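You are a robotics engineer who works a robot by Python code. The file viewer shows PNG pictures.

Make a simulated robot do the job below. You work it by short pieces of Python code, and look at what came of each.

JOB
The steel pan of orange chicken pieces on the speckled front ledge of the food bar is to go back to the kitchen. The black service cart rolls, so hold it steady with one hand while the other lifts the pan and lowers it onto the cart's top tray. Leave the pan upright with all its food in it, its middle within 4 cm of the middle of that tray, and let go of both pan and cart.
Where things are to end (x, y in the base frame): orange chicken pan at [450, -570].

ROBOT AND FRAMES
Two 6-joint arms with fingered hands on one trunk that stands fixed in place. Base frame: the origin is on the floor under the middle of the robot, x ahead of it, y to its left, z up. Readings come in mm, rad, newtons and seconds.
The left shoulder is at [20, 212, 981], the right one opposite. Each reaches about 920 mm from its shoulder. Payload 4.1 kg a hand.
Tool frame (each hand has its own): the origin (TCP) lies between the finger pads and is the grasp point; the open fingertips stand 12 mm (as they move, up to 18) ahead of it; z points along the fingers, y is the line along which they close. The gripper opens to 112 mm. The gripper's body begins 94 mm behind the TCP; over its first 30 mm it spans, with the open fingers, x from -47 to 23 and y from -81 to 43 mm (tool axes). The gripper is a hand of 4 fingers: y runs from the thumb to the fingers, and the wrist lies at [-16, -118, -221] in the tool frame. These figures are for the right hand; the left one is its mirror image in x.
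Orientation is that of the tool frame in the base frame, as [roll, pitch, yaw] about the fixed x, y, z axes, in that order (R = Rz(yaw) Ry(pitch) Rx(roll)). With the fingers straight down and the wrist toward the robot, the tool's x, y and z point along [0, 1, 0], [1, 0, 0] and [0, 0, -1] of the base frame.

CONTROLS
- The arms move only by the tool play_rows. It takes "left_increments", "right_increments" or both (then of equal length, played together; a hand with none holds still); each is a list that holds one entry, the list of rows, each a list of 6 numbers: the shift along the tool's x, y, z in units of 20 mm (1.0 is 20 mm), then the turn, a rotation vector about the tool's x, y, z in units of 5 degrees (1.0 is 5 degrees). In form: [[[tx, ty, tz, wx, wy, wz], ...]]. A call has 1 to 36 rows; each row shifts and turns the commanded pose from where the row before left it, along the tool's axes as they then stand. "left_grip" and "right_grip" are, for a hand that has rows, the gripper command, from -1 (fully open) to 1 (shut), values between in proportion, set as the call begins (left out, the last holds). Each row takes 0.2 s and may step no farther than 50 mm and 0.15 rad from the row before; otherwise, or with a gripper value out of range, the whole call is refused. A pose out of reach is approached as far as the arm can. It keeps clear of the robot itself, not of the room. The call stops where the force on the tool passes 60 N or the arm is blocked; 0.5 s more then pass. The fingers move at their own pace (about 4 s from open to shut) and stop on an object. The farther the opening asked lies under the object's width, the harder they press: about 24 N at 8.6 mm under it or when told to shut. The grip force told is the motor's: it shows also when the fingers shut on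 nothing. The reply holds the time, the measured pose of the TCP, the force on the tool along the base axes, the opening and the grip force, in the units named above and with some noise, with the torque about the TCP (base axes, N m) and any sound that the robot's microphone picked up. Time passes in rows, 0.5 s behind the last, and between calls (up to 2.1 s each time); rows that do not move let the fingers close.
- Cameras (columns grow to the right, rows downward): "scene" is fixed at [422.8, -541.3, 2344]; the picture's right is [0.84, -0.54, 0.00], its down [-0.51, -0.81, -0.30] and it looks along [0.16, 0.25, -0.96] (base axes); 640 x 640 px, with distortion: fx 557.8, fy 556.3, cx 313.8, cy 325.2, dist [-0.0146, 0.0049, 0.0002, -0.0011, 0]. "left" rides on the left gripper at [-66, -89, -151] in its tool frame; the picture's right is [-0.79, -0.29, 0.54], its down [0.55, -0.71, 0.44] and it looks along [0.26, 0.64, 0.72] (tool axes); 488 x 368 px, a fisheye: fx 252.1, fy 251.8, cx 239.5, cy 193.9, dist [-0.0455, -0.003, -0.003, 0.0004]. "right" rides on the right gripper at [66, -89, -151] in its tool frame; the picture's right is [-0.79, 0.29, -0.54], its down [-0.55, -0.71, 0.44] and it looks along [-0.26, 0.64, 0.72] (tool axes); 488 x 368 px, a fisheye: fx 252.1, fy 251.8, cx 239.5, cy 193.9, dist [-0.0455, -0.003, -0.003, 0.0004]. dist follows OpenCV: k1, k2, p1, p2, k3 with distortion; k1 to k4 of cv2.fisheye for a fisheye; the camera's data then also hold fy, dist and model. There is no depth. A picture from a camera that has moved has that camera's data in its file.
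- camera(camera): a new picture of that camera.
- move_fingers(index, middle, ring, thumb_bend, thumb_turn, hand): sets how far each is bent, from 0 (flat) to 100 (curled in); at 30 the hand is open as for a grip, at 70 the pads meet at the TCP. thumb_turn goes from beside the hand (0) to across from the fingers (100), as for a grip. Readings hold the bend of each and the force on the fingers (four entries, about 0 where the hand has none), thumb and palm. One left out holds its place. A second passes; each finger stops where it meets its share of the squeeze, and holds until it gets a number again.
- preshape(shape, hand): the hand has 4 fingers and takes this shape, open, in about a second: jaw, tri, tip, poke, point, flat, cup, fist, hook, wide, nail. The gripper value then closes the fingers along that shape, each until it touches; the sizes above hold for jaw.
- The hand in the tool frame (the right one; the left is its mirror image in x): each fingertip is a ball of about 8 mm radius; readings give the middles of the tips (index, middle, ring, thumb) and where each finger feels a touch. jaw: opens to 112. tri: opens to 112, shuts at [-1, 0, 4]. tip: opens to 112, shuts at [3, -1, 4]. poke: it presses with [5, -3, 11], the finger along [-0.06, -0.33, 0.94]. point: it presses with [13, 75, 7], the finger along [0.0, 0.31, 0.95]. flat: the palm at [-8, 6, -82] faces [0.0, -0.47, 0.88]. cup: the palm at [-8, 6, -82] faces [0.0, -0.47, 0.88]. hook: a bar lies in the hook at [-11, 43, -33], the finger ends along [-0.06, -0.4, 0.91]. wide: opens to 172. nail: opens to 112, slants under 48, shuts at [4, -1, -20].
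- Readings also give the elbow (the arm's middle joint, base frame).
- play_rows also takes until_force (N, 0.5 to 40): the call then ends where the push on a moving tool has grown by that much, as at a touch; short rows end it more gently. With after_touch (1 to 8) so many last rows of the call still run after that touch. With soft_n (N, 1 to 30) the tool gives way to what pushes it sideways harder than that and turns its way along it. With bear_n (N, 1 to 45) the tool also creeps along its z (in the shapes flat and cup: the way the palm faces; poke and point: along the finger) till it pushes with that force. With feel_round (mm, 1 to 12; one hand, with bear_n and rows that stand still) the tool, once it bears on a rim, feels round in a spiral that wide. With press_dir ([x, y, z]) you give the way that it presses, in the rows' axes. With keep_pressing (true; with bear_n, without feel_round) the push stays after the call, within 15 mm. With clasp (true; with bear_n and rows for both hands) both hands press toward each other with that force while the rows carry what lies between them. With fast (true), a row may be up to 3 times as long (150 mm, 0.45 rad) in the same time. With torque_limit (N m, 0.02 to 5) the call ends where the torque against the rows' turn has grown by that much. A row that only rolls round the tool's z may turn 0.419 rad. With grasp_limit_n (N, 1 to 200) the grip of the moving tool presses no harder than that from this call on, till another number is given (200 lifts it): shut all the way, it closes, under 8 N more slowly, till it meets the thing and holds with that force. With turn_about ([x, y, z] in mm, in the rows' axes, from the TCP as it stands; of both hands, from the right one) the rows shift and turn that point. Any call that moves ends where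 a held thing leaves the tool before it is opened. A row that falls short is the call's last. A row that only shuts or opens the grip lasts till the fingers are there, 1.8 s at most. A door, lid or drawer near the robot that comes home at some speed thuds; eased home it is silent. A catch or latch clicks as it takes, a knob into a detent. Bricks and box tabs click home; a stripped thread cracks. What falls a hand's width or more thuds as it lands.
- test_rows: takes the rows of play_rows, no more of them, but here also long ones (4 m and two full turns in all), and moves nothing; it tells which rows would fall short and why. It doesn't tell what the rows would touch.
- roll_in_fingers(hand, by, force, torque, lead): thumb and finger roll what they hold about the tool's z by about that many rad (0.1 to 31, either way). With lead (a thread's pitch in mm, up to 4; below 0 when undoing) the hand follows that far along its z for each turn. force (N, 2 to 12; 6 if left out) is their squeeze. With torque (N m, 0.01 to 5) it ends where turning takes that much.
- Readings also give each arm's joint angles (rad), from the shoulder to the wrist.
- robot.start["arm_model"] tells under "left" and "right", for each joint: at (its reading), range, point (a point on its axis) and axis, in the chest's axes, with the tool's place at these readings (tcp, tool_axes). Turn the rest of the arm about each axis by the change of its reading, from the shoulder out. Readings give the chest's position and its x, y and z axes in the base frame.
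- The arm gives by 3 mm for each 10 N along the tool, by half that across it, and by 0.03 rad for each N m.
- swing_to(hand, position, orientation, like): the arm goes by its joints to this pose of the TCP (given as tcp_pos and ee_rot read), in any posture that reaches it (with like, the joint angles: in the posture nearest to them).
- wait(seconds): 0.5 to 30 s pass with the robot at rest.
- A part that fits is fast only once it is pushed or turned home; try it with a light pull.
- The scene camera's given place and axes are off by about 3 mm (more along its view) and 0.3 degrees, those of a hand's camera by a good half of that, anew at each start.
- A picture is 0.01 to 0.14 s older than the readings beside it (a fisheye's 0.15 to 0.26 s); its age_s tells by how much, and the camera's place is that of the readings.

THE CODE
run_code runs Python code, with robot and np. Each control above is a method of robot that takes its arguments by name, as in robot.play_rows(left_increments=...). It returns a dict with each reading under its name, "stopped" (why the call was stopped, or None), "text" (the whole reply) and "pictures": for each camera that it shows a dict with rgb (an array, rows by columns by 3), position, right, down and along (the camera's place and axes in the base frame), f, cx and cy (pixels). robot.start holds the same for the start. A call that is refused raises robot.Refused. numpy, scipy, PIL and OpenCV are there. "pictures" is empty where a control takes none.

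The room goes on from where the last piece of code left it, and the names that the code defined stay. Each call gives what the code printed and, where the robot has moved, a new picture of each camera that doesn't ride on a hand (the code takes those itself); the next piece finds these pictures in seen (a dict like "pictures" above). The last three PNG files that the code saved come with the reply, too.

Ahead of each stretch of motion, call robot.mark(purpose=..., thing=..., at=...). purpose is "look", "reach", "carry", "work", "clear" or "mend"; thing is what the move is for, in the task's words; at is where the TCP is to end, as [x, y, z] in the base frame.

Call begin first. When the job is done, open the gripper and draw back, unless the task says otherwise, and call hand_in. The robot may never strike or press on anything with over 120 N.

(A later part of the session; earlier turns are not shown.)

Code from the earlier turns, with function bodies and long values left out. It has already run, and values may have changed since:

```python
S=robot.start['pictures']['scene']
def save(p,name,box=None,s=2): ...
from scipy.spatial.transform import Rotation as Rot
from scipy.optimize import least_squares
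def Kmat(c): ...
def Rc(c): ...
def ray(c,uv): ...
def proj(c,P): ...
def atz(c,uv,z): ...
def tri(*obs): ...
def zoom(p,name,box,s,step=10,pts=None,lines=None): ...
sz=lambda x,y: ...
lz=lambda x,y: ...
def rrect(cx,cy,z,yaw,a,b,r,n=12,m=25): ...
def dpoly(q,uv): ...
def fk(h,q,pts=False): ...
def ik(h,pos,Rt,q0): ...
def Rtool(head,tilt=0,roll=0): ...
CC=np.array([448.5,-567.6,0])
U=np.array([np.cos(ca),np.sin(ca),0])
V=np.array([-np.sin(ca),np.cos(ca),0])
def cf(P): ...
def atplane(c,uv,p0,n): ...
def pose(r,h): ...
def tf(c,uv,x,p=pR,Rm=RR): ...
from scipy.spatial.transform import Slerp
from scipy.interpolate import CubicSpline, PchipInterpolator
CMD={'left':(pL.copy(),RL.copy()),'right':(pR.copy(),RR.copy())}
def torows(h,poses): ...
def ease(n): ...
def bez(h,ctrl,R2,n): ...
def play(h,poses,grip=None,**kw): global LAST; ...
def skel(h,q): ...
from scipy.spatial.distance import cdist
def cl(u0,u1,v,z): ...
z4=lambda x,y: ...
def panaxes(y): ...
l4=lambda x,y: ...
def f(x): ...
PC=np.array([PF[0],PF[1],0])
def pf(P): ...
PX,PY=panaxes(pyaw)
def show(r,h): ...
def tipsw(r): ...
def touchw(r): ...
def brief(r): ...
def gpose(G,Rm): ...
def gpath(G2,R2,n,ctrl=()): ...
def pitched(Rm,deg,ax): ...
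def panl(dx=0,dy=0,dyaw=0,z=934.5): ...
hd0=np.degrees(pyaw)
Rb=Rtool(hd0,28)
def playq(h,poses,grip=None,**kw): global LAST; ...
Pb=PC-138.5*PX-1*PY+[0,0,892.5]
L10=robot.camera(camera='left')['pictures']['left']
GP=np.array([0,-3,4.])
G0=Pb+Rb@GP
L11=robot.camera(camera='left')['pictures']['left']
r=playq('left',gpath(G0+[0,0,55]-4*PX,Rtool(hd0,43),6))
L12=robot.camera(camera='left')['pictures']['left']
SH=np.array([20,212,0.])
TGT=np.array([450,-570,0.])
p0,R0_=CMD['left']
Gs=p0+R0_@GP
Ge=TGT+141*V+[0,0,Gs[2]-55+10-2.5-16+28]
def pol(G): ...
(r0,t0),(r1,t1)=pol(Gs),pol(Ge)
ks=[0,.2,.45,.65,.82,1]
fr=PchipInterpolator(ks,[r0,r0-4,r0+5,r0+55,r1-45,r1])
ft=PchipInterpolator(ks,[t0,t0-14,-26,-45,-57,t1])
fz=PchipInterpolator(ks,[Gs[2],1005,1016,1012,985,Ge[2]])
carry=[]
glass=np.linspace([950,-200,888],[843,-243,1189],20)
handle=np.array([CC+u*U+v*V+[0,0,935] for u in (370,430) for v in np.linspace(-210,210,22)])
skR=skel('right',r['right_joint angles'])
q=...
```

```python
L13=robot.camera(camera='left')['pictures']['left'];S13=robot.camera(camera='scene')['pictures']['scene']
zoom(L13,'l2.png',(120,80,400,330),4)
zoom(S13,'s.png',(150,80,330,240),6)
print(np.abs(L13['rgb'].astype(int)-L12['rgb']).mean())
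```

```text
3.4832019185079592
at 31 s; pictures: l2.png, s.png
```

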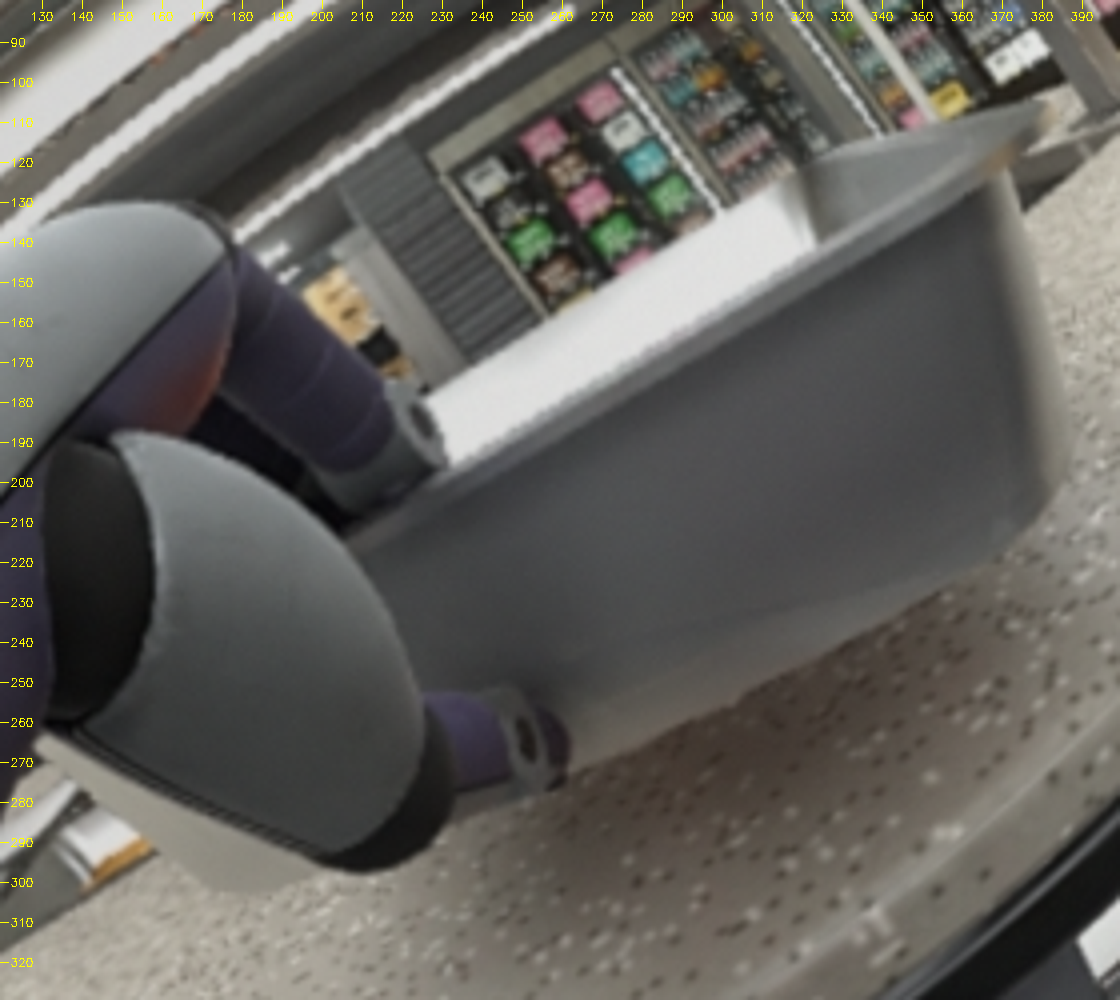

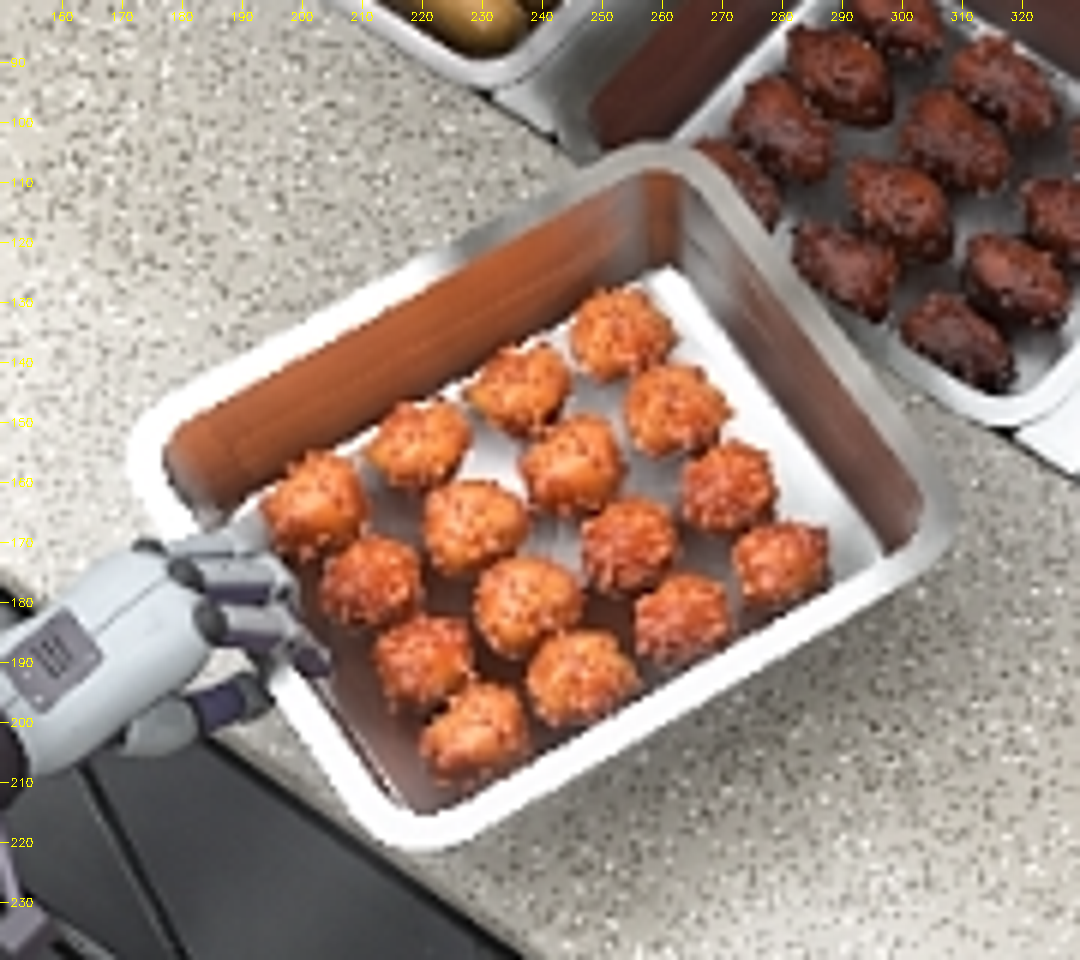

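```python
def zf(box,s): return lambda pts:np.array([(box[0]+(x+.5)/s-.5,box[1]+(y+.5)/s-.5) for x,y in pts])
OUT=rrect(0,0,0,0,164,136,42);INN=rrect(0,0,0,0,146.5,118.5,26);BOT=rrect(0,0,-65,0,139,112,20)
def place(M,x): return M@Rot.from_euler('xyz',x[3:6],degrees=True).as_matrix().T+x[:3]
zs=zf((150,80),6);zl=zf((120,80),4)
so2=zs([(128,455),(150,408),(250,350),(400,270),(590,168),(650,142),(715,170),(800,280),(880,395),(955,505),(930,570),(800,645),(650,735),(500,824),(425,852),(365,825),(300,732),(145,505)])
si2=zs([(165,455),(190,425),(300,362),(450,277),(600,192),(655,168),(700,200),(800,330),(918,492),(900,548),(750,638),(600,728),(450,810),(400,803),(330,708)])
far=zl([(440,385),(550,318),(650,256),(780,185)]);near=zl([(460,465),(560,403),(700,314),(800,253)])
side=zl([(850,143),(930,127),(1020,103)]);bot=zl([(300,882),(600,762),(700,714),(850,637),(980,560)])
def f(x):
    o=place(OUT,x);n=place(INN,x)
    return np.r_[dpoly(proj(S13,o),so2),dpoly(proj(S13,n),si2),dpoly(proj(L13,o),far),dpoly(proj(L13,o),side),dpoly(proj(L13,n),near),dpoly(proj(L13,place(BOT,x)),bot)]
rs=least_squares(f,[730,340,980,4,0,3],loss='soft_l1');print(rs.x.round(1),rs.fun.round(1));X13=rs.x
pc,Rc_=CMD['left']
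Rpan_t=Rc_.T@Rot.from_euler('xyz',X13[3:],degrees=True).as_matrix();ppan_t=Rc_.T@(X13[:3]-pc)
print(ppan_t.round(1))
zoom(L13,'l2.png',(120,80,400,330),3,lines=[place(M,X13) for M in (OUT,INN,BOT)])
```

```text
[732.8 336.4 982.1   2.8  -0.1   2.1] [-0.3  0.7  0.6  0.1 -0.6  0.3 -0.5 -0.5 -1.5 -0.7  0.3 -0.2 -0.1 -0.1 -0.2 -0.9 -1.2 -1.6  0.1  0.1  0.3  0.4  0.5  1.3  0.1  0.3 -0.   0.3  0.4  0.5 -0.4
 -1.1 -1.3  0.9  0.2  0.  -1.8  0.5 -0.   1.9  0.6  0.4 -0.4 -0.4 -0.2  0.7  0.5  0.6 -0. ]
[-11.3 127.8  71.9]
at 31 s; pictures: l2.png
```

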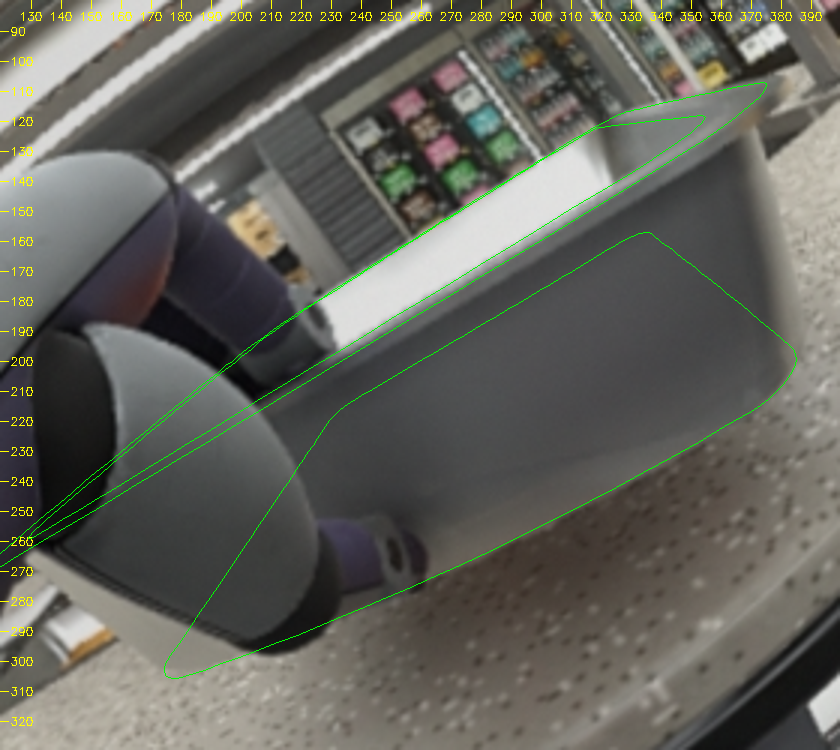

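```python
Ge=np.array([387.8,-442.4,909.]);r1,t1=pol(Ge)
fr=PchipInterpolator(ks,[r0,r0-10,r0-6,r0+45,r1-48,r1])
ft=PchipInterpolator(ks,[t0,t0-14,-26,-45,-56.5,t1])
fz=PchipInterpolator(ks,[Gs[2],1005,1020,1016,987,Ge[2]])
carry=[]
for s in ease(30):
    th=float(ft(s));G=SH+float(fr(s))*np.array([np.cos(np.radians(th)),np.sin(np.radians(th)),0])+[0,0,float(fz(s))]
    hd=hd0+(-61-hd0)*(th-t0)/(t1-t0)
    Rm=Rot.from_rotvec(panaxes(np.radians(hd))[0]*np.radians(-1.8*min(1,2*s))).as_matrix()@Rtool(hd,43)
    carry.append(gpose(G,Rm))
print(np.linalg.norm(np.array(torows('left',carry)[0])[:,:3],axis=1).max()*20)
t=robot.test_rows(left_increments=torows('left',carry));print(t['text'])
if 'every row' in t['text']:
    r=playq('left',carry);brief(r);rd14=r
    print({k:r[k] for k in r if k.startswith('right')})
    L14=robot.camera(camera='left')['pictures']['left'];S14=robot.camera(camera='scene')['pictures']['scene']
    pc,Rc2=CMD['left'];Xp=np.r_[pc+Rc2@ppan_t,Rot.from_matrix(Rc2@Rpan_t).as_euler('xyz',degrees=True)];print(Xp.round(1))
    zoom(L14,'l2.png',(120,80,400,330),4,lines=[place(M,Xp) for M in (OUT,INN,BOT)])
    zoom(S14,'s.png',(240,410,420,580),6,lines=[place(M,Xp) for M in (OUT,INN)])
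```

```text
52.77926424438409
every row is in reach
left fingertips at the last pose, as now bent (base frame): [[385.0, -452.0, 916.0], [400.0, -442.0, 914.0], [416.0, -433.0, 917.0], [385.0, -435.0, 902.0]]
Traceback (most recent call last):
  File "code31", line 15, in <module>
    r=playq('left',carry);brief(r);rd14=r
  File "code25", line 14, in playq
    r=robot.play_rows(**a,**kw);LAST=r
Refused: row 16 steps farther than a row can; nothing moved
at 31 s; pictures: scene
```

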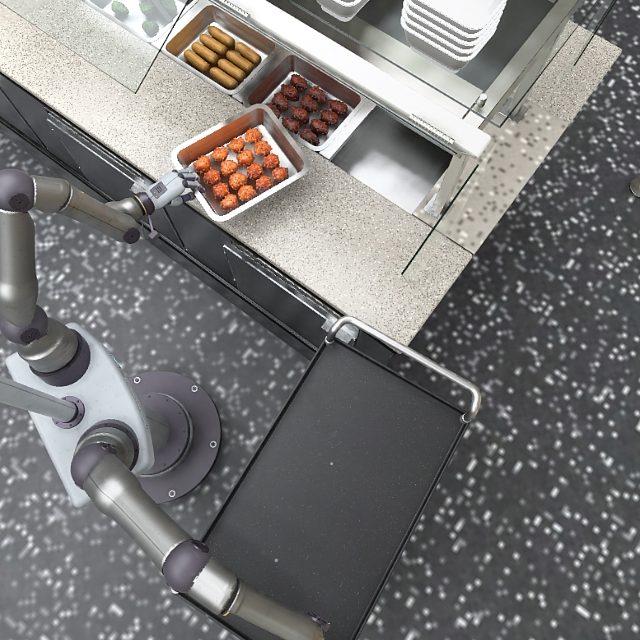

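```python
carry=[]
for s in ease(35):
    th=float(ft(s));G=SH+float(fr(s))*np.array([np.cos(np.radians(th)),np.sin(np.radians(th)),0])+[0,0,float(fz(s))]
    hd=hd0+(-61-hd0)*(th-t0)/(t1-t0)
    Rm=Rot.from_rotvec(panaxes(np.radians(hd))[0]*np.radians(-1.8*min(1,2*s))).as_matrix()@Rtool(hd,43)
    carry.append(gpose(G,Rm))
print(np.linalg.norm(np.array(torows('left',carry)[0])[:,:3],axis=1).max()*20)
r=playq('left',carry);brief(r);rd14=r
print({k:r[k] for k in r if k.startswith('right')})
L14=robot.camera(camera='left')['pictures']['left'];S14=robot.camera(camera='scene')['pictures']['scene']
pc,Rc2=CMD['left'];Xp=np.r_[pc+Rc2@ppan_t,Rot.from_matrix(Rc2@Rpan_t).as_euler('xyz',degrees=True)];print(Xp.round(1))
zoom(L14,'l2.png',(120,80,400,330),4,lines=[place(M,Xp) for M in (OUT,INN,BOT)])
zoom(S14,'s.png',(240,410,420,580),6,lines=[place(M,Xp) for M in (OUT,INN)])
```

```text
45.52057539326255
tcp [387.3, -441.5, 915.3] cmd [ 387.7 -441.9  914. ] rot [137.1   1.6  29. ] q [-1.121, 1.168, 0.0, 1.574, 0.154, -0.696, -0.223] []
t 38.9 None F [0.3, -0.1, -11.1] None T [1.39, 0.62, 0.02] bend [70.0, 72.0, 71.0, 67.0, 100.0] ff [25.9, 2.0, 5.7, 0.0, 36.2, 0.0] g 23.6
   tips [[-7.0, 7.6, 4.1], [10.4, 3.4, 4.4], [28.9, 5.4, 0.3], [0.2, -15.4, 4.7]] touch [[-9.4, 19.6, -32.4], [10.9, -2.5, -0.2], [30.8, 15.0, -22.7], [-0.5, -11.0, 6.8]]
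   pan-frame [[-431.1, -759.2, 917.7], [-416.3, -749.8, 914.1], [-399.6, -741.3, 917.9], [-431.3, -741.4, 901.4]] [[-438.6, -745.0, 952.6], [-418.7, -742.8, 913.4], [-400.6, -732.4, 941.3], [-430.1, -746.0, 902.9]]
{'right_tcp_pos': [285.0, -895.0, 868.6], 'right_ee_rot': [-3.137, -0.005, 0.474], 'right_wrist_force': [-1.7, -3.6, -0.6], 'right_wrist_torque': [0.0, 0.02, 0.02], 'right_grip_width': 4.9, 'right_gripper_force': 23.9, 'right_shape': 'jaw', 'right_bend': [68.0, 68.0, 68.0, 70.0, 100.0], 'right_finger forces': [11.9, 6.1, 1.6, 0.0, 17.8, 0.0], 'right_fingertips': [[7.0, 10.9, 4.2], [-11.1, 12.2, 3.4], [-30.1, 12.2, -0.9], [0.1, -4.8, 3.1]], 'right_touch': [[7.1, 5.5, 4.1], [-11.1, 6.0, 4.5], [-29.0, 6.8, -0.9], [0.0, 0.0, 3.0]], 'right_joint angles': [1.094, 0.684, 0.0, 0.92, -0.201, 0.585, 0.058], 'right_elbow': [142.8, -519.1, 1148.6]}
[ 447.8 -571.4  948.9    1.    -0.2  -65. ]
at 39 s; pictures: scene, l2.png, s.png
```

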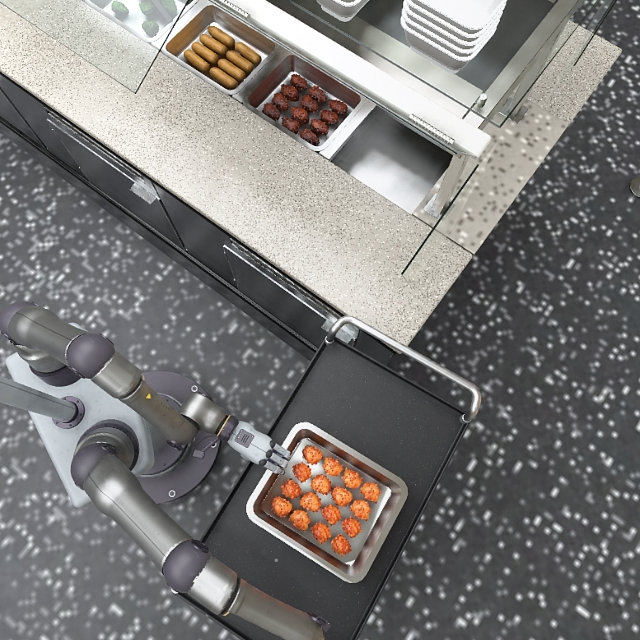

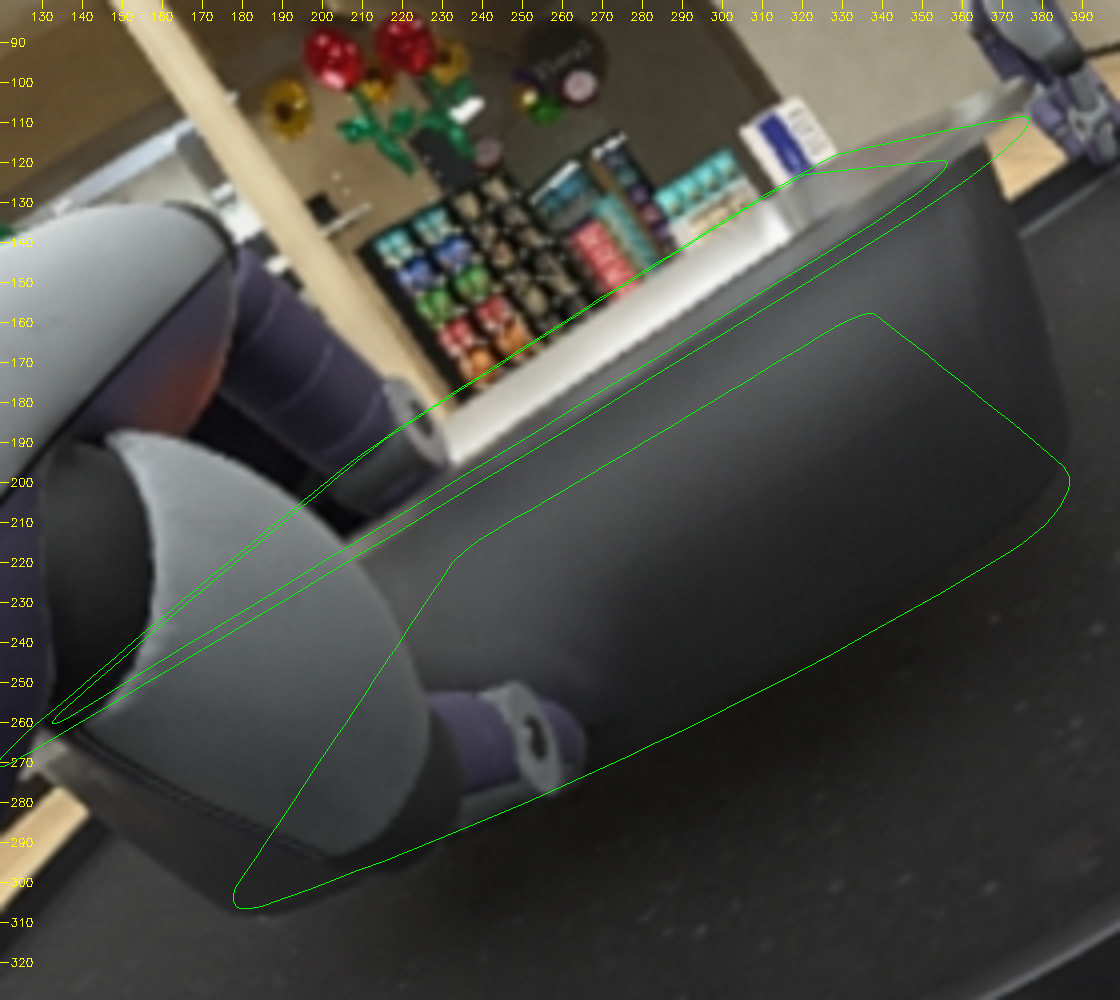

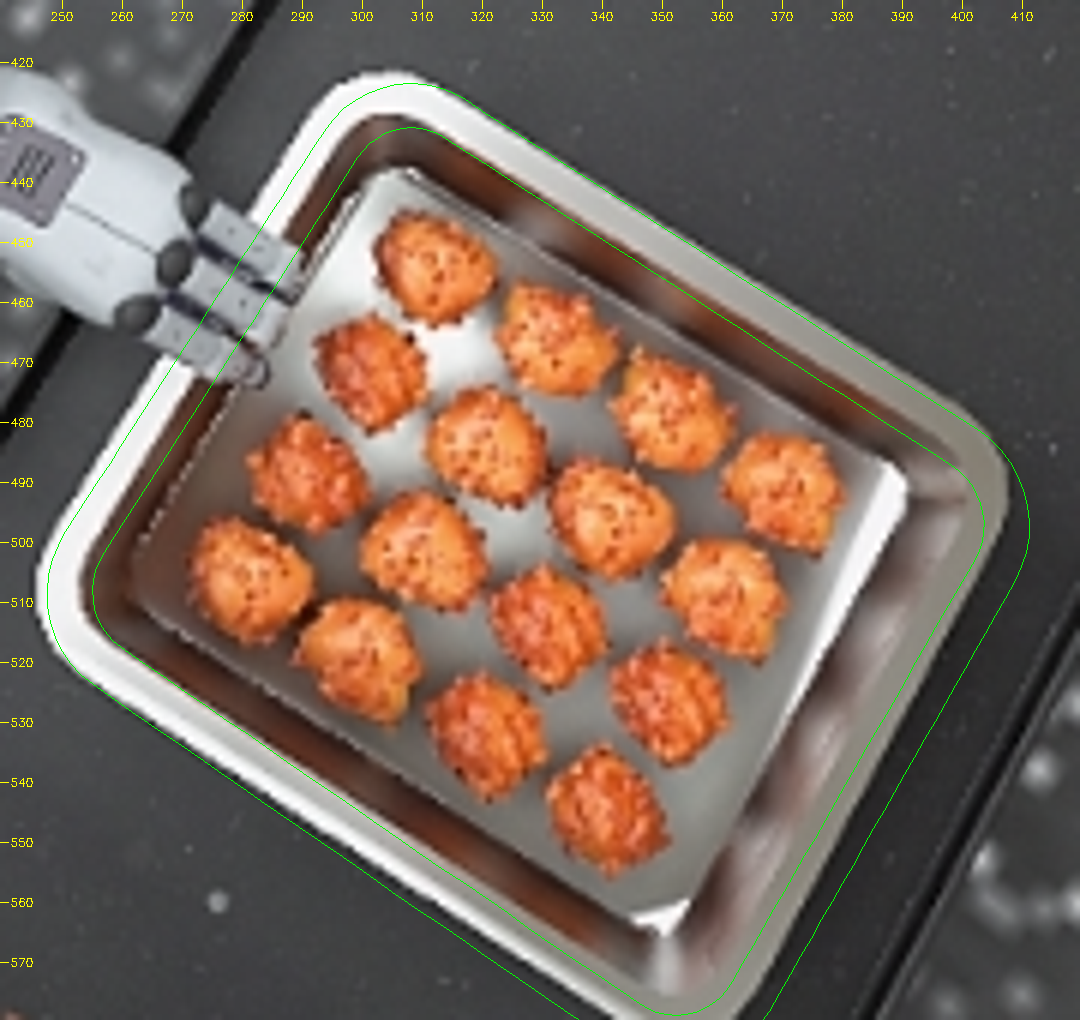

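```python
pc,Rc2=CMD['left']
Gd=Ge-2*V;Gd[2]=874
Rd=Rtool(-62.5,29)
sl=Slerp([0,1],Rot.from_matrix([Rc2,Rd]))
n=12;tt=np.arange(1,n+1)/n
zf_=PchipInterpolator([0,.15,.4,.6,1],[0,.2,.72,.88,1]);rf=PchipInterpolator([0,.42,.55,.85,1],[0,0,.15,.85,1])
down=[gpose(Ge+(Gd-Ge)*float(zf_(t)),sl(float(np.clip(rf(t),0,1))).as_matrix()) for t in tt]
t=robot.test_rows(left_increments=torows('left',down));print(t['text'])
print(ik('left',*down[-1],rd14['left_joint angles']))
if 'every row' in t['text']:
    r=playq('left',down);brief(r);rd15=r
    print(r['right_wrist_force'],r['right_finger forces'])
    L15=robot.camera(camera='left')['pictures']['left']
    zoom(L15,'l2.png',(100,20,440,340),3,lines=[place(M,np.array([447,-568,919,0,0,-64.])) for M in (OUT,INN,BOT)])
```

```text
every row is in reach
left fingertips at the last pose, as now bent (base frame): [[387.0, -456.0, 879.0], [401.0, -444.0, 877.0], [417.0, -436.0, 882.0], [384.0, -435.0, 868.0]]
(array([-1.10988741,  1.20135411,  0.        ,  1.35240845,  0.37977547, -0.276614  , -0.48929305]), np.float64(2.5155527189637935e-13))
tcp [388.8, -445.7, 881.7] cmd [ 389.  -444.8  879. ] rot [149.    0.1  27. ] q [-1.112, 1.199, 0.0, 1.4, 0.276, -0.347, -0.386] []
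t 41.7 None F [-1.2, -0.2, -6.7] None T [0.19, 0.03, -0.16] bend [71.0, 70.0, 70.0, 69.0, 100.0] ff [9.6, 5.7, 5.0, 0.0, 21.5, 0.0] g 24.1
   tips [[-6.8, 6.5, 4.6], [10.8, 6.3, 5.0], [28.9, 8.1, -0.2], [-1.0, -9.3, 2.8]] touch [[-7.3, 9.8, -18.0], [10.8, 1.0, 2.5], [29.5, 3.0, -3.1], [-0.3, -3.3, 5.2]]
   pan-frame [[-430.4, -763.0, 881.1], [-414.0, -756.7, 880.6], [-397.5, -749.2, 886.0], [-430.2, -747.4, 874.5]] [[-434.0, -754.9, 902.2], [-416.0, -751.3, 880.1], [-399.0, -743.5, 885.9], [-427.2, -753.1, 875.5]]
[-0.9, -3.2, 0.1] [12.0, 6.8, 0.8, 0.0, 17.4, 0.0]
at 42 s; pictures: scene, l2.png
```

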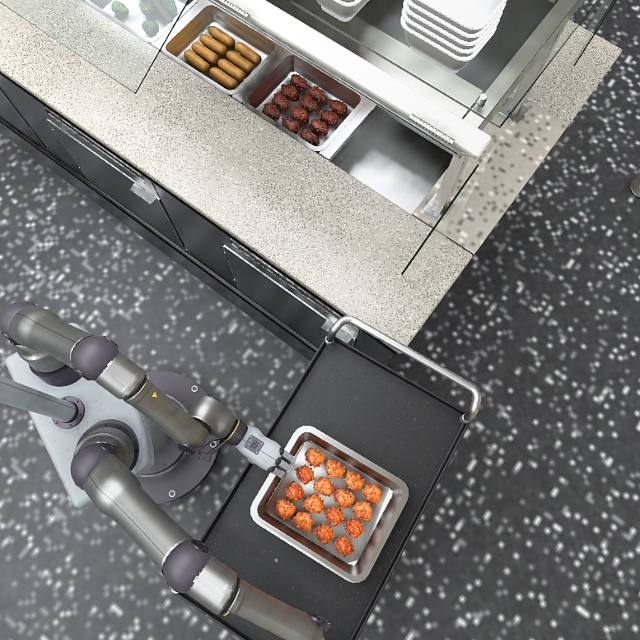

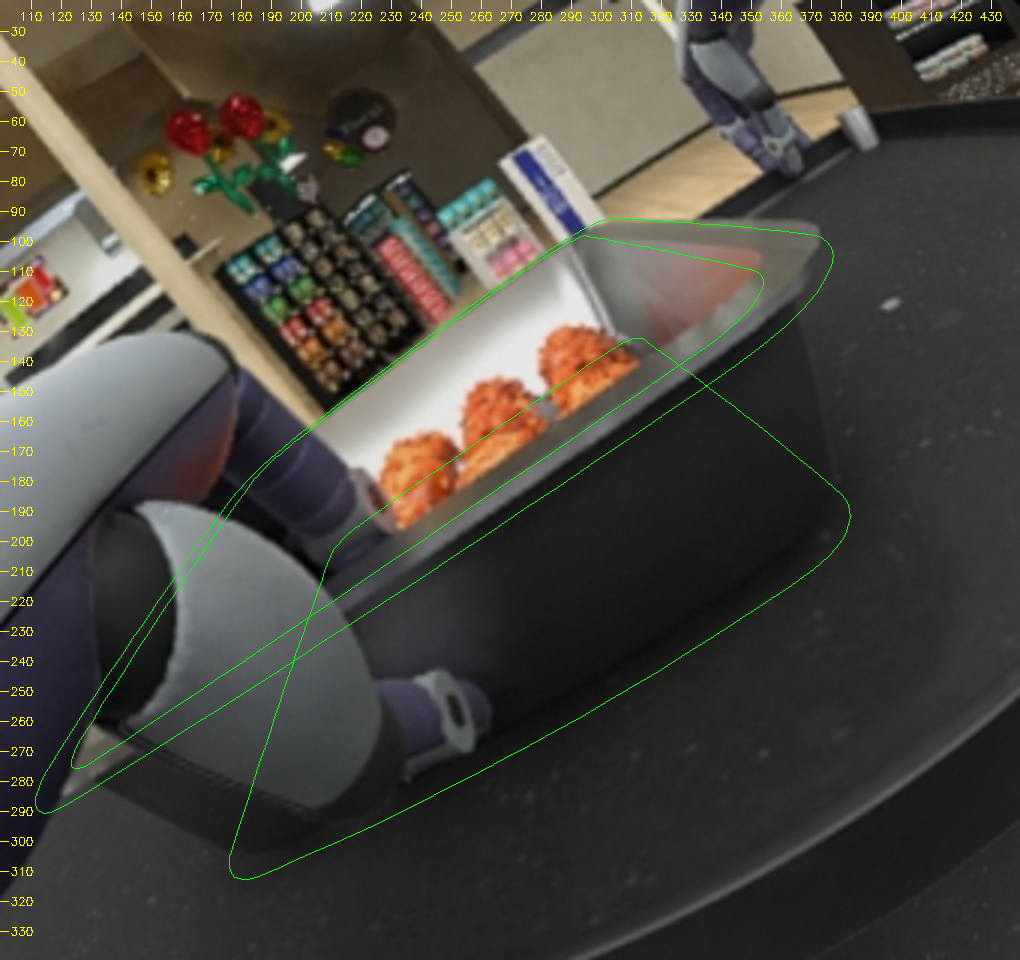

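```python
r=playq('left',gpath(Gd+[0,0,-6],Rd,3));brief(r)
if r['left_wrist_force'][2]>-4:
    robot.mark(purpose='clear',thing='steel pan of orange chicken pieces',at=[420,-290,1040])
    r=playq('left',[CMD['left']],grip=0.68);brief(r)
rd16=r
L16=robot.camera(camera='left')['pictures']['left'];S16=robot.camera(camera='scene')['pictures']['scene']
zoom(L16,'l2.png',(100,20,440,340),3,lines=[place(M,np.array([449,-571,919,0,0,-64.])) for M in (OUT,INN,BOT)])
zoom(S16,'s.png',(240,415,420,590),6,lines=[place(M,np.array([449,-571,919,0,0,-64.])) for M in (OUT,INN)])
```

```text
tcp [389.0, -446.0, 876.4] cmd [ 389.  -444.8  873. ] rot [148.9   0.   27.2] q [-1.11, 1.208, 0.0, 1.407, 0.257, -0.365, -0.368] []
t 42.5 None F [-1.0, 0.7, -5.5] None T [0.14, 0.02, -0.18] bend [71.0, 71.0, 70.0, 69.0, 100.0] ff [8.4, 6.4, 4.6, 0.1, 21.4, 0.1] g 23.9
   tips [[-6.8, 6.5, 4.6], [10.8, 6.3, 5.0], [28.9, 8.1, -0.2], [-1.0, -9.3, 2.8]] touch [[-7.5, 0.9, 1.5], [10.7, 0.1, 2.9], [29.6, 4.0, -4.0], [-1.3, -3.1, 5.6]]
   pan-frame [[-430.2, -763.3, 875.8], [-413.8, -757.0, 875.4], [-397.3, -749.5, 880.8], [-430.0, -747.7, 869.2]] [[-433.2, -757.6, 875.6], [-416.2, -751.1, 874.0], [-398.6, -744.1, 881.9], [-427.9, -754.1, 870.0]]
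at 43 s; pictures: scene, l2.png, s.png
```

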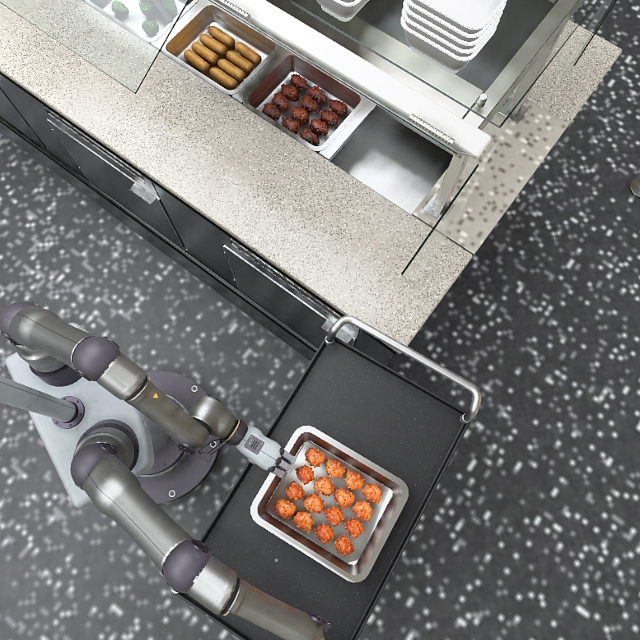

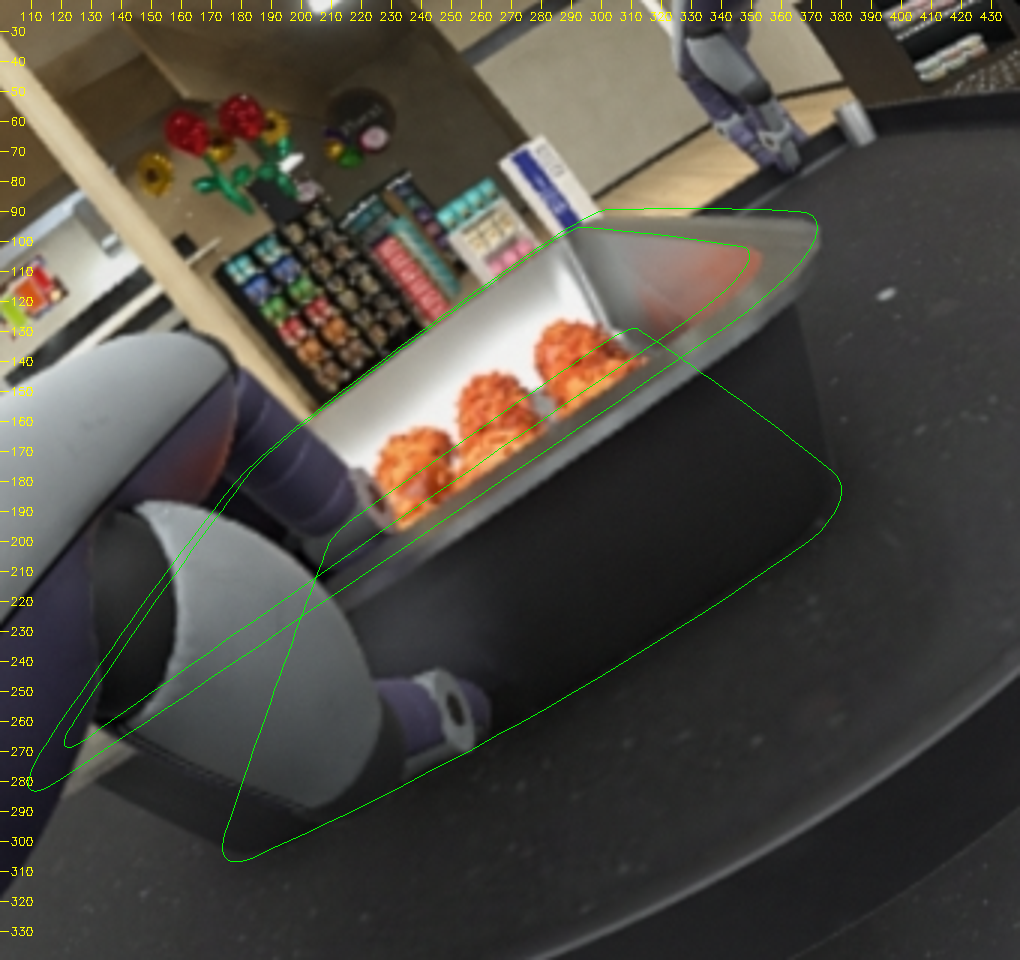

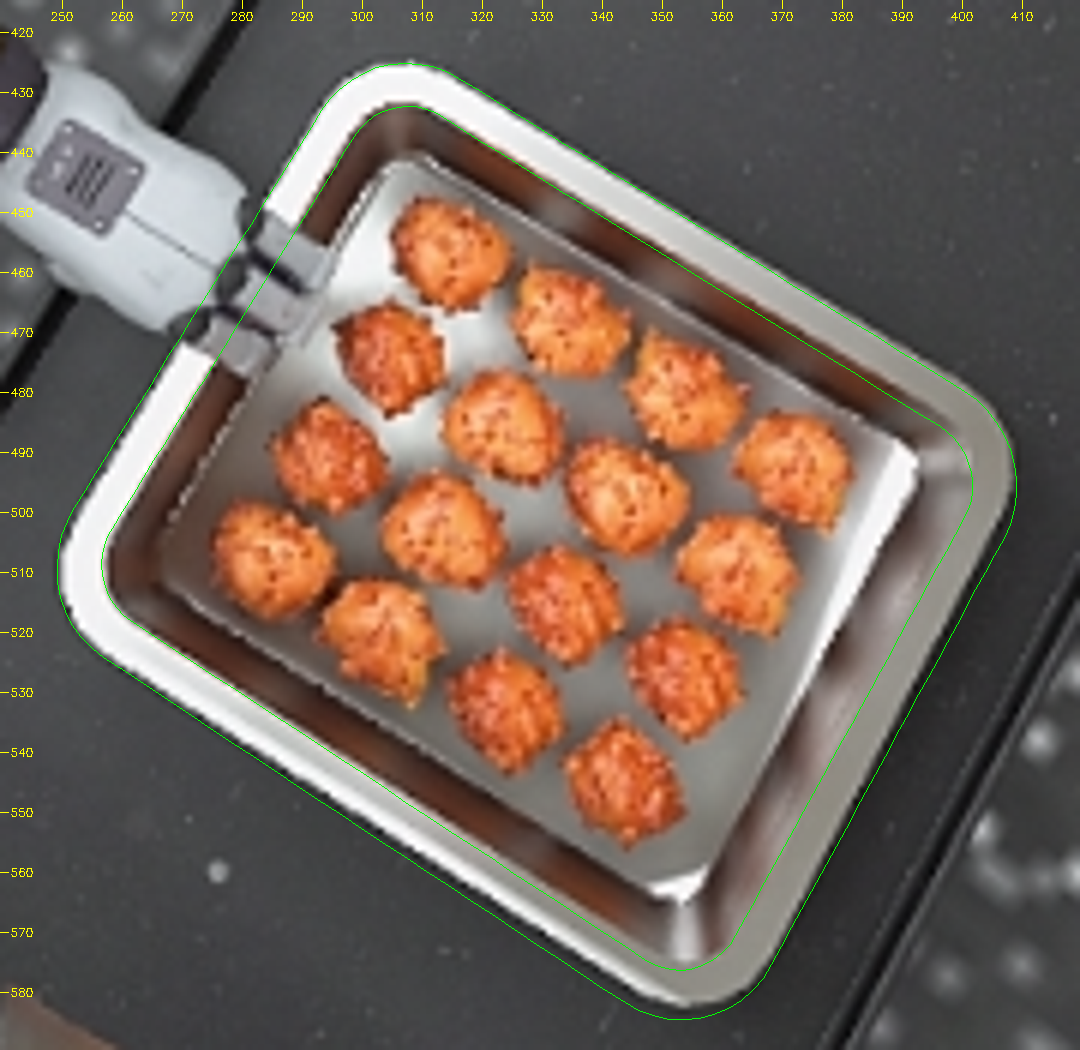

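```python
p_,R_=CMD['left']
r=playq('left',[(p_+[0,0,-1.6*i],R_) for i in range(1,7)],until_force=3.5);brief(r)
if r['left_wrist_force'][2]>-4:
    robot.mark(purpose='clear',thing='steel pan of orange chicken pieces',at=[420,-290,1040])
    r=playq('left',[CMD['left']],grip=0.68);brief(r)
rd17=r
L17=robot.camera(camera='left')['pictures']['left']
zoom(L17,'l2.png',(100,20,440,340),3,lines=[place(M,np.array([450,-571,915,0,0,-64.])) for M in (OUT,INN,BOT)])
```

```text
tcp [389.6, -444.8, 878.2] cmd [ 389.  -444.8  863.4] rot [147.    0.2  27. ] q [-1.107, 1.208, 0.0, 1.449, 0.187, -0.438, -0.3] ["stopped in row 3 (left hand): the force on the tool changed by as much as was asked; the commanded pose now lies on the row's line, as far along as the tool got"]
t 43.6 stopped in row 3 (left hand): the force on the tool changed by as much as was asked; the commanded pose now lies on the row's line, as far along as the tool got F [-0.1, 0.3, -6.8] None T [0.31, 0.12, -0.14] bend [71.0, 71.0, 70.0, 69.0, 100.0] ff [11.4, 6.8, 4.6, 0.1, 24.5, 0.0] g 23.6
   tips [[-6.8, 6.5, 4.6], [10.8, 5.7, 4.2], [28.7, 8.3, -1.6], [-1.0, -9.3, 2.8]] touch [[-8.2, 11.4, -20.7], [10.9, 1.3, 2.5], [28.4, 2.8, -3.3], [-0.9, -4.4, 5.4]]
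   pan-frame [[-429.5, -762.2, 877.9], [-413.4, -755.1, 877.7], [-397.0, -747.8, 884.0], [-429.2, -746.8, 870.8]] [[-434.2, -753.6, 901.8], [-415.0, -750.7, 876.8], [-399.3, -742.7, 882.4], [-427.1, -752.0, 871.3]]
at 44 s; pictures: scene, l2.png
```

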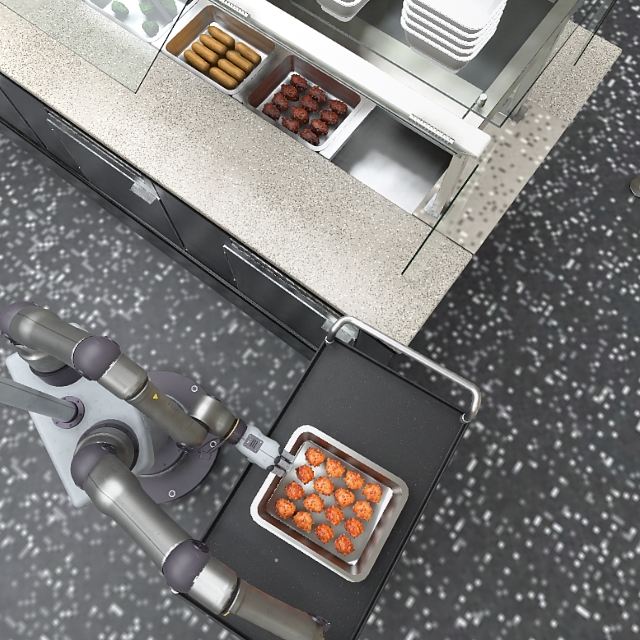

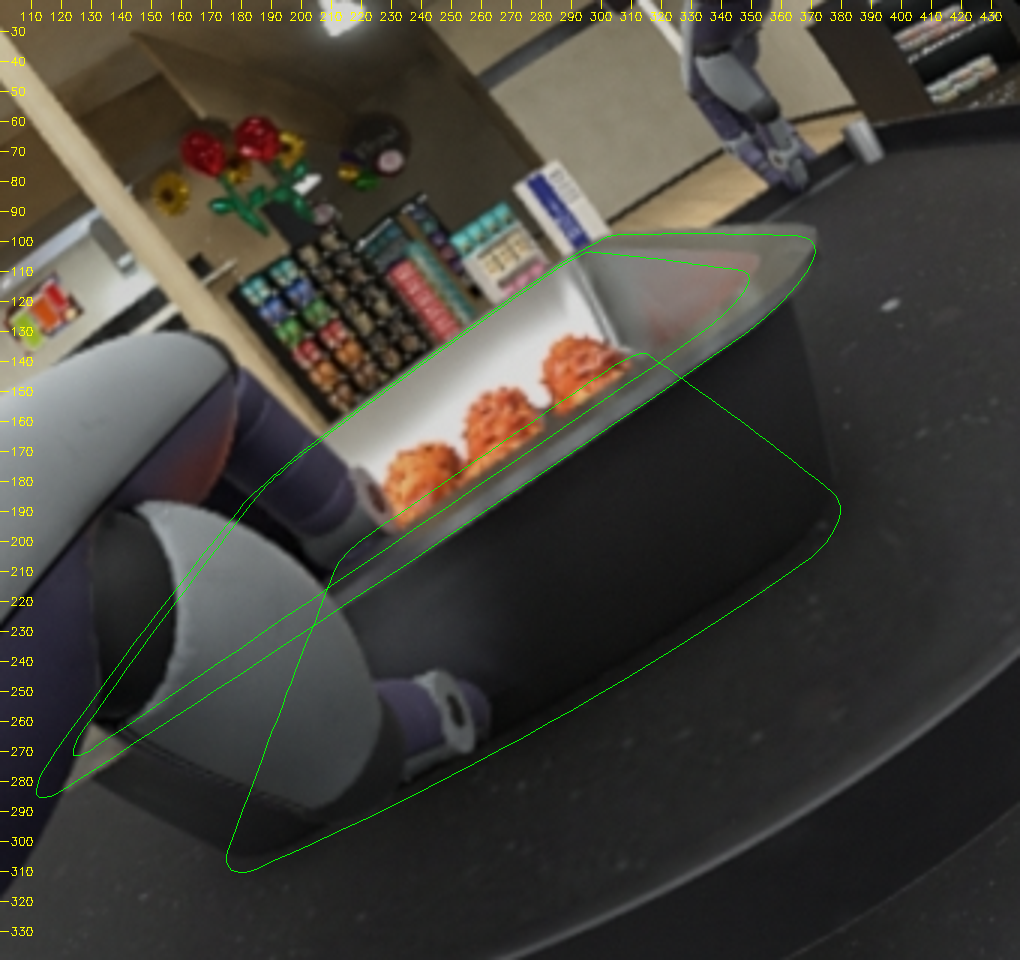

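```python
p_,R_=CMD['left']
r=playq('left',bez('left',[p_+[0,0,-5.5]],R_,3));brief(r)
if r['left_wrist_force'][2]>-4:
    robot.mark(purpose='clear',thing='steel pan of orange chicken pieces',at=[420,-290,1020])
    r=playq('left',[CMD['left']],grip=0.7);brief(r)
rd17=r
L17=robot.camera(camera='left')['pictures']['left']
zoom(L17,'l2.png',(100,20,440,340),3,lines=[place(M,np.array([450,-571,915,0,0,-64.])) for M in (OUT,INN,BOT)])
```

```text
tcp [388.9, -446.2, 877.0] cmd [ 389.6 -444.8  872.7] rot [146.7   0.2  26.9] q [-1.107, 1.211, 0.0, 1.449, 0.183, -0.445, -0.297] []
t 44.3 None F [-1.8, 1.1, 0.0] None T [0.4, 0.17, -0.15] bend [70.0, 71.0, 70.0, 69.0, 100.0] ff [10.9, 7.2, 4.8, 0.1, 25.3, 0.0] g 23.5
   tips [[-6.8, 7.3, 4.7], [11.3, 7.0, 4.4], [28.7, 8.3, -1.6], [-1.0, -9.3, 2.8]] touch [[-8.6, 11.5, -22.7], [11.6, 0.2, 2.4], [28.8, 3.9, -3.1], [-1.3, -4.6, 5.0]]
   pan-frame [[-430.1, -764.2, 877.1], [-413.4, -757.4, 877.1], [-397.8, -749.1, 882.8], [-430.0, -748.2, 869.6]] [[-435.8, -754.0, 902.3], [-415.5, -750.9, 875.1], [-399.4, -744.9, 881.6], [-428.5, -753.1, 870.3]]
tcp [386.8, -444.0, 876.2] cmd [ 389.6 -444.8  872.7] rot [144.    0.9  26.4] q [-1.103, 1.215, 0.0, 1.506, 0.113, -0.546, -0.227] []
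t 47.7 None F [-0.3, 0.2, 0.7] [-0.39, 0.33, -1.46] T [0.02, -0.05, 0.02] bend [64.0, 64.0, 64.0, 64.0, 100.0] ff [0.0, 0.0, 0.0, 0.0, 0.1, 0.1] g 0.1
   tips [[-6.8, 16.6, 5.4], [10.3, 15.6, 3.7], [30.0, 17.6, -0.1], [0.4, -17.1, 2.0]] touch None
   pan-frame [[-429.3, -769.1, 881.7], [-413.8, -761.5, 882.2], [-395.5, -754.1, 886.2], [-432.9, -739.3, 864.5]] []
at 48 s; pictures: scene, l2.png
```

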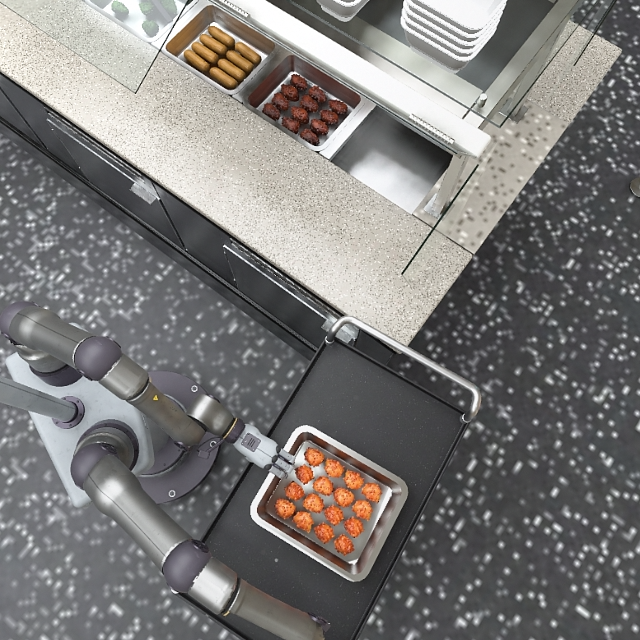

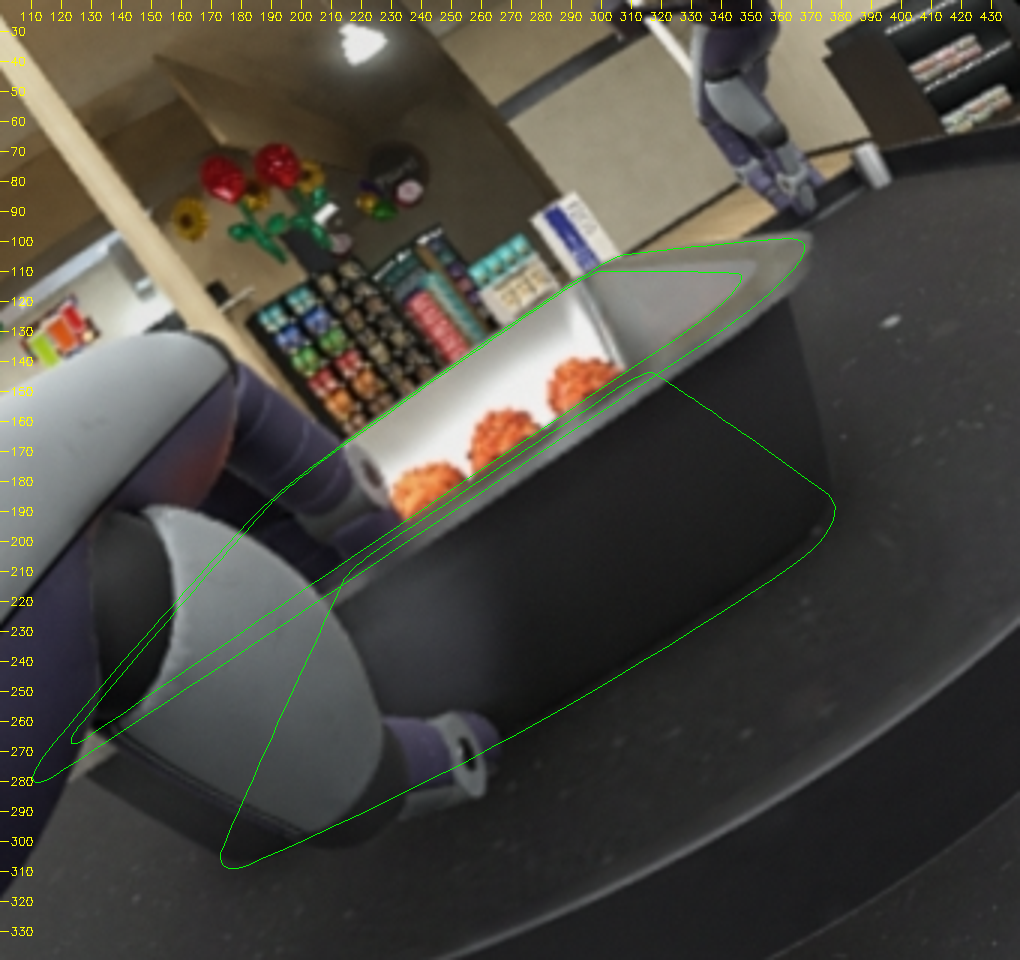

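```python
CMD['left']=pose(rd17,'left');p_,R_=CMD['left']
D=panaxes(np.radians(-63.5))[0];Z=np.array([0,0,1.])
P=np.array([p_,p_-9*D+54*Z,p_-61*D+109*Z+10*U,p_-140*D+135*Z+50*U])
out=[]
R2_=Rot.from_euler('z',5,degrees=True).as_matrix()@R_;sl=Slerp([0,1],Rot.from_matrix([R_,R2_]))
for s in [.025,.065,.12,.19,.28,.39,.52,.66,.79,.9,.97,1]:
    Q=P.copy()
    while len(Q)>1: Q=Q[:-1]*(1-s)+Q[1:]*s
    out.append((Q[0],sl(s*s).as_matrix()))
t=robot.test_rows(left_increments=torows('left',out));print(t['text'])
if 'every row' in t['text']:
    robot.mark(purpose='clear',thing='steel pan of orange chicken pieces',at=P[-1].round().tolist())
    r=playq('left',out,grip=-0.2);brief(r);rd18=r
    print(r['right_wrist_force'],r['right_finger forces'],r['right_tcp_pos'])
```

```text
every row is in reach
left fingertips at the last pose, as now bent (base frame): [[373.0, -314.0, 1011.0], [388.0, -305.0, 1011.0], [403.0, -293.0, 1015.0], [364.0, -287.0, 993.0]]
tcp [370.5, -297.4, 1005.6] cmd [ 368.9 -296.1 1011.2] rot [144.    0.8  31.3] q [-1.077, 0.696, 0.0, 1.983, 0.234, -0.527, -0.325] []
t 50.6 None F [0.2, 0.8, 0.2] None T [-0.02, -0.03, 0.0] bend [46.0, 46.0, 46.0, 45.0, 99.0] ff [0.0, 0.0, 0.0, 0.0, 0.0, 0.0] g 0.0
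   tips [[-9.8, 41.1, 4.1], [10.6, 42.0, 3.4], [32.2, 41.8, 1.1], [0.1, -43.3, 2.5]] touch None
   pan-frame [[-422.7, -640.0, 1026.6], [-404.1, -631.6, 1027.4], [-385.2, -621.0, 1028.8], [-443.8, -573.5, 978.1]] []
[0.1, -2.0, 0.0] [11.7, 6.6, 1.3, 0.0, 18.0, 0.1] [285.1, -895.0, 868.5]
at 51 s; pictures: scene
```

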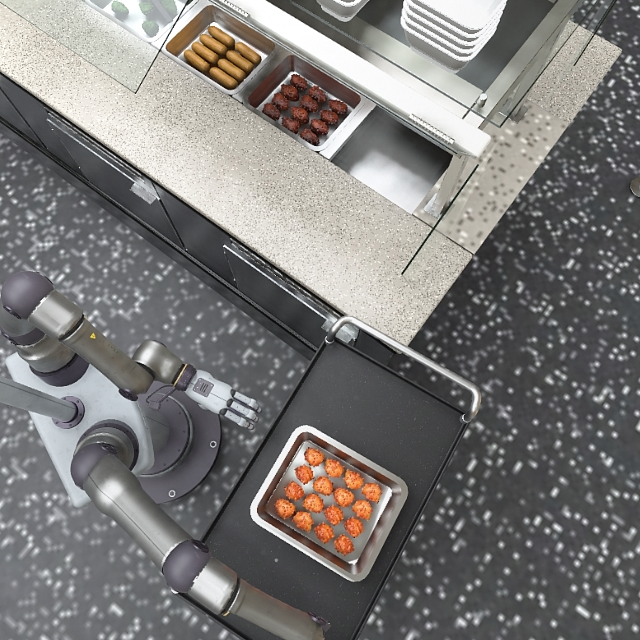

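```python
p_,R_=CMD['right']
endR=p_+[0,0,150]+90*V-30*U
robot.mark(purpose='clear',thing='black service cart',at=endR.round().tolist())
r=playq('right',[CMD['right']]*3,grip=0.3);print(r['right_grip_width'],r['right_finger forces'],r['right_wrist_force'])
if max(r['right_finger forces'])<3:
    r=playq('right',bez('right',[p_+[0,0,95],endR],R_,9),grip=-1.0);print(r['right_grip_width'],r['right_finger forces'],r['right_wrist_force'])
SF=robot.camera(camera='scene')['pictures']['scene']
zoom(SF,'s.png',(240,415,420,590),6,lines=[place(M,np.array([450,-570,917,0,0,-63.5])) for M in (OUT,INN)])
LF=robot.camera(camera='left')['pictures']['left'];zoom(LF,'l.png',(0,0,488,368),2,step=40,lines=[place(M,np.array([450,-570,917,0,0,-63.5])) for M in (OUT,)])
d=np.abs(SF['rgb'].astype(int)-S['rgb']).clip(0,85)*3;save(d.astype(np.uint8),'d.png',s=1.4)
```

```text
tcp [285.1, -895.0, 868.7] cmd [ 284.5 -896.4  872.5] rot [-179.7   -0.3   27.2] q [1.094, 0.686, 0.0, 0.92, -0.202, 0.585, 0.058] []
41.1 [0.0, 0.1, 0.0, 0.0, 0.1, 0.0] [-0.6, 0.3, 0.1]
tcp [218.1, -829.1, 1018.0] cmd [ 217.  -829.7 1022.5] rot [180.   -0.3  27.2] q [1.11, 0.288, 0.0, 1.178, -0.148, 0.717, -0.007] []
111.6 [0.0, 0.0, 0.0, 0.0, 0.0, 0.0] [0.3, -0.3, -0.1]
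at 54 s; pictures: scene, s.png, l.png, d.png
```

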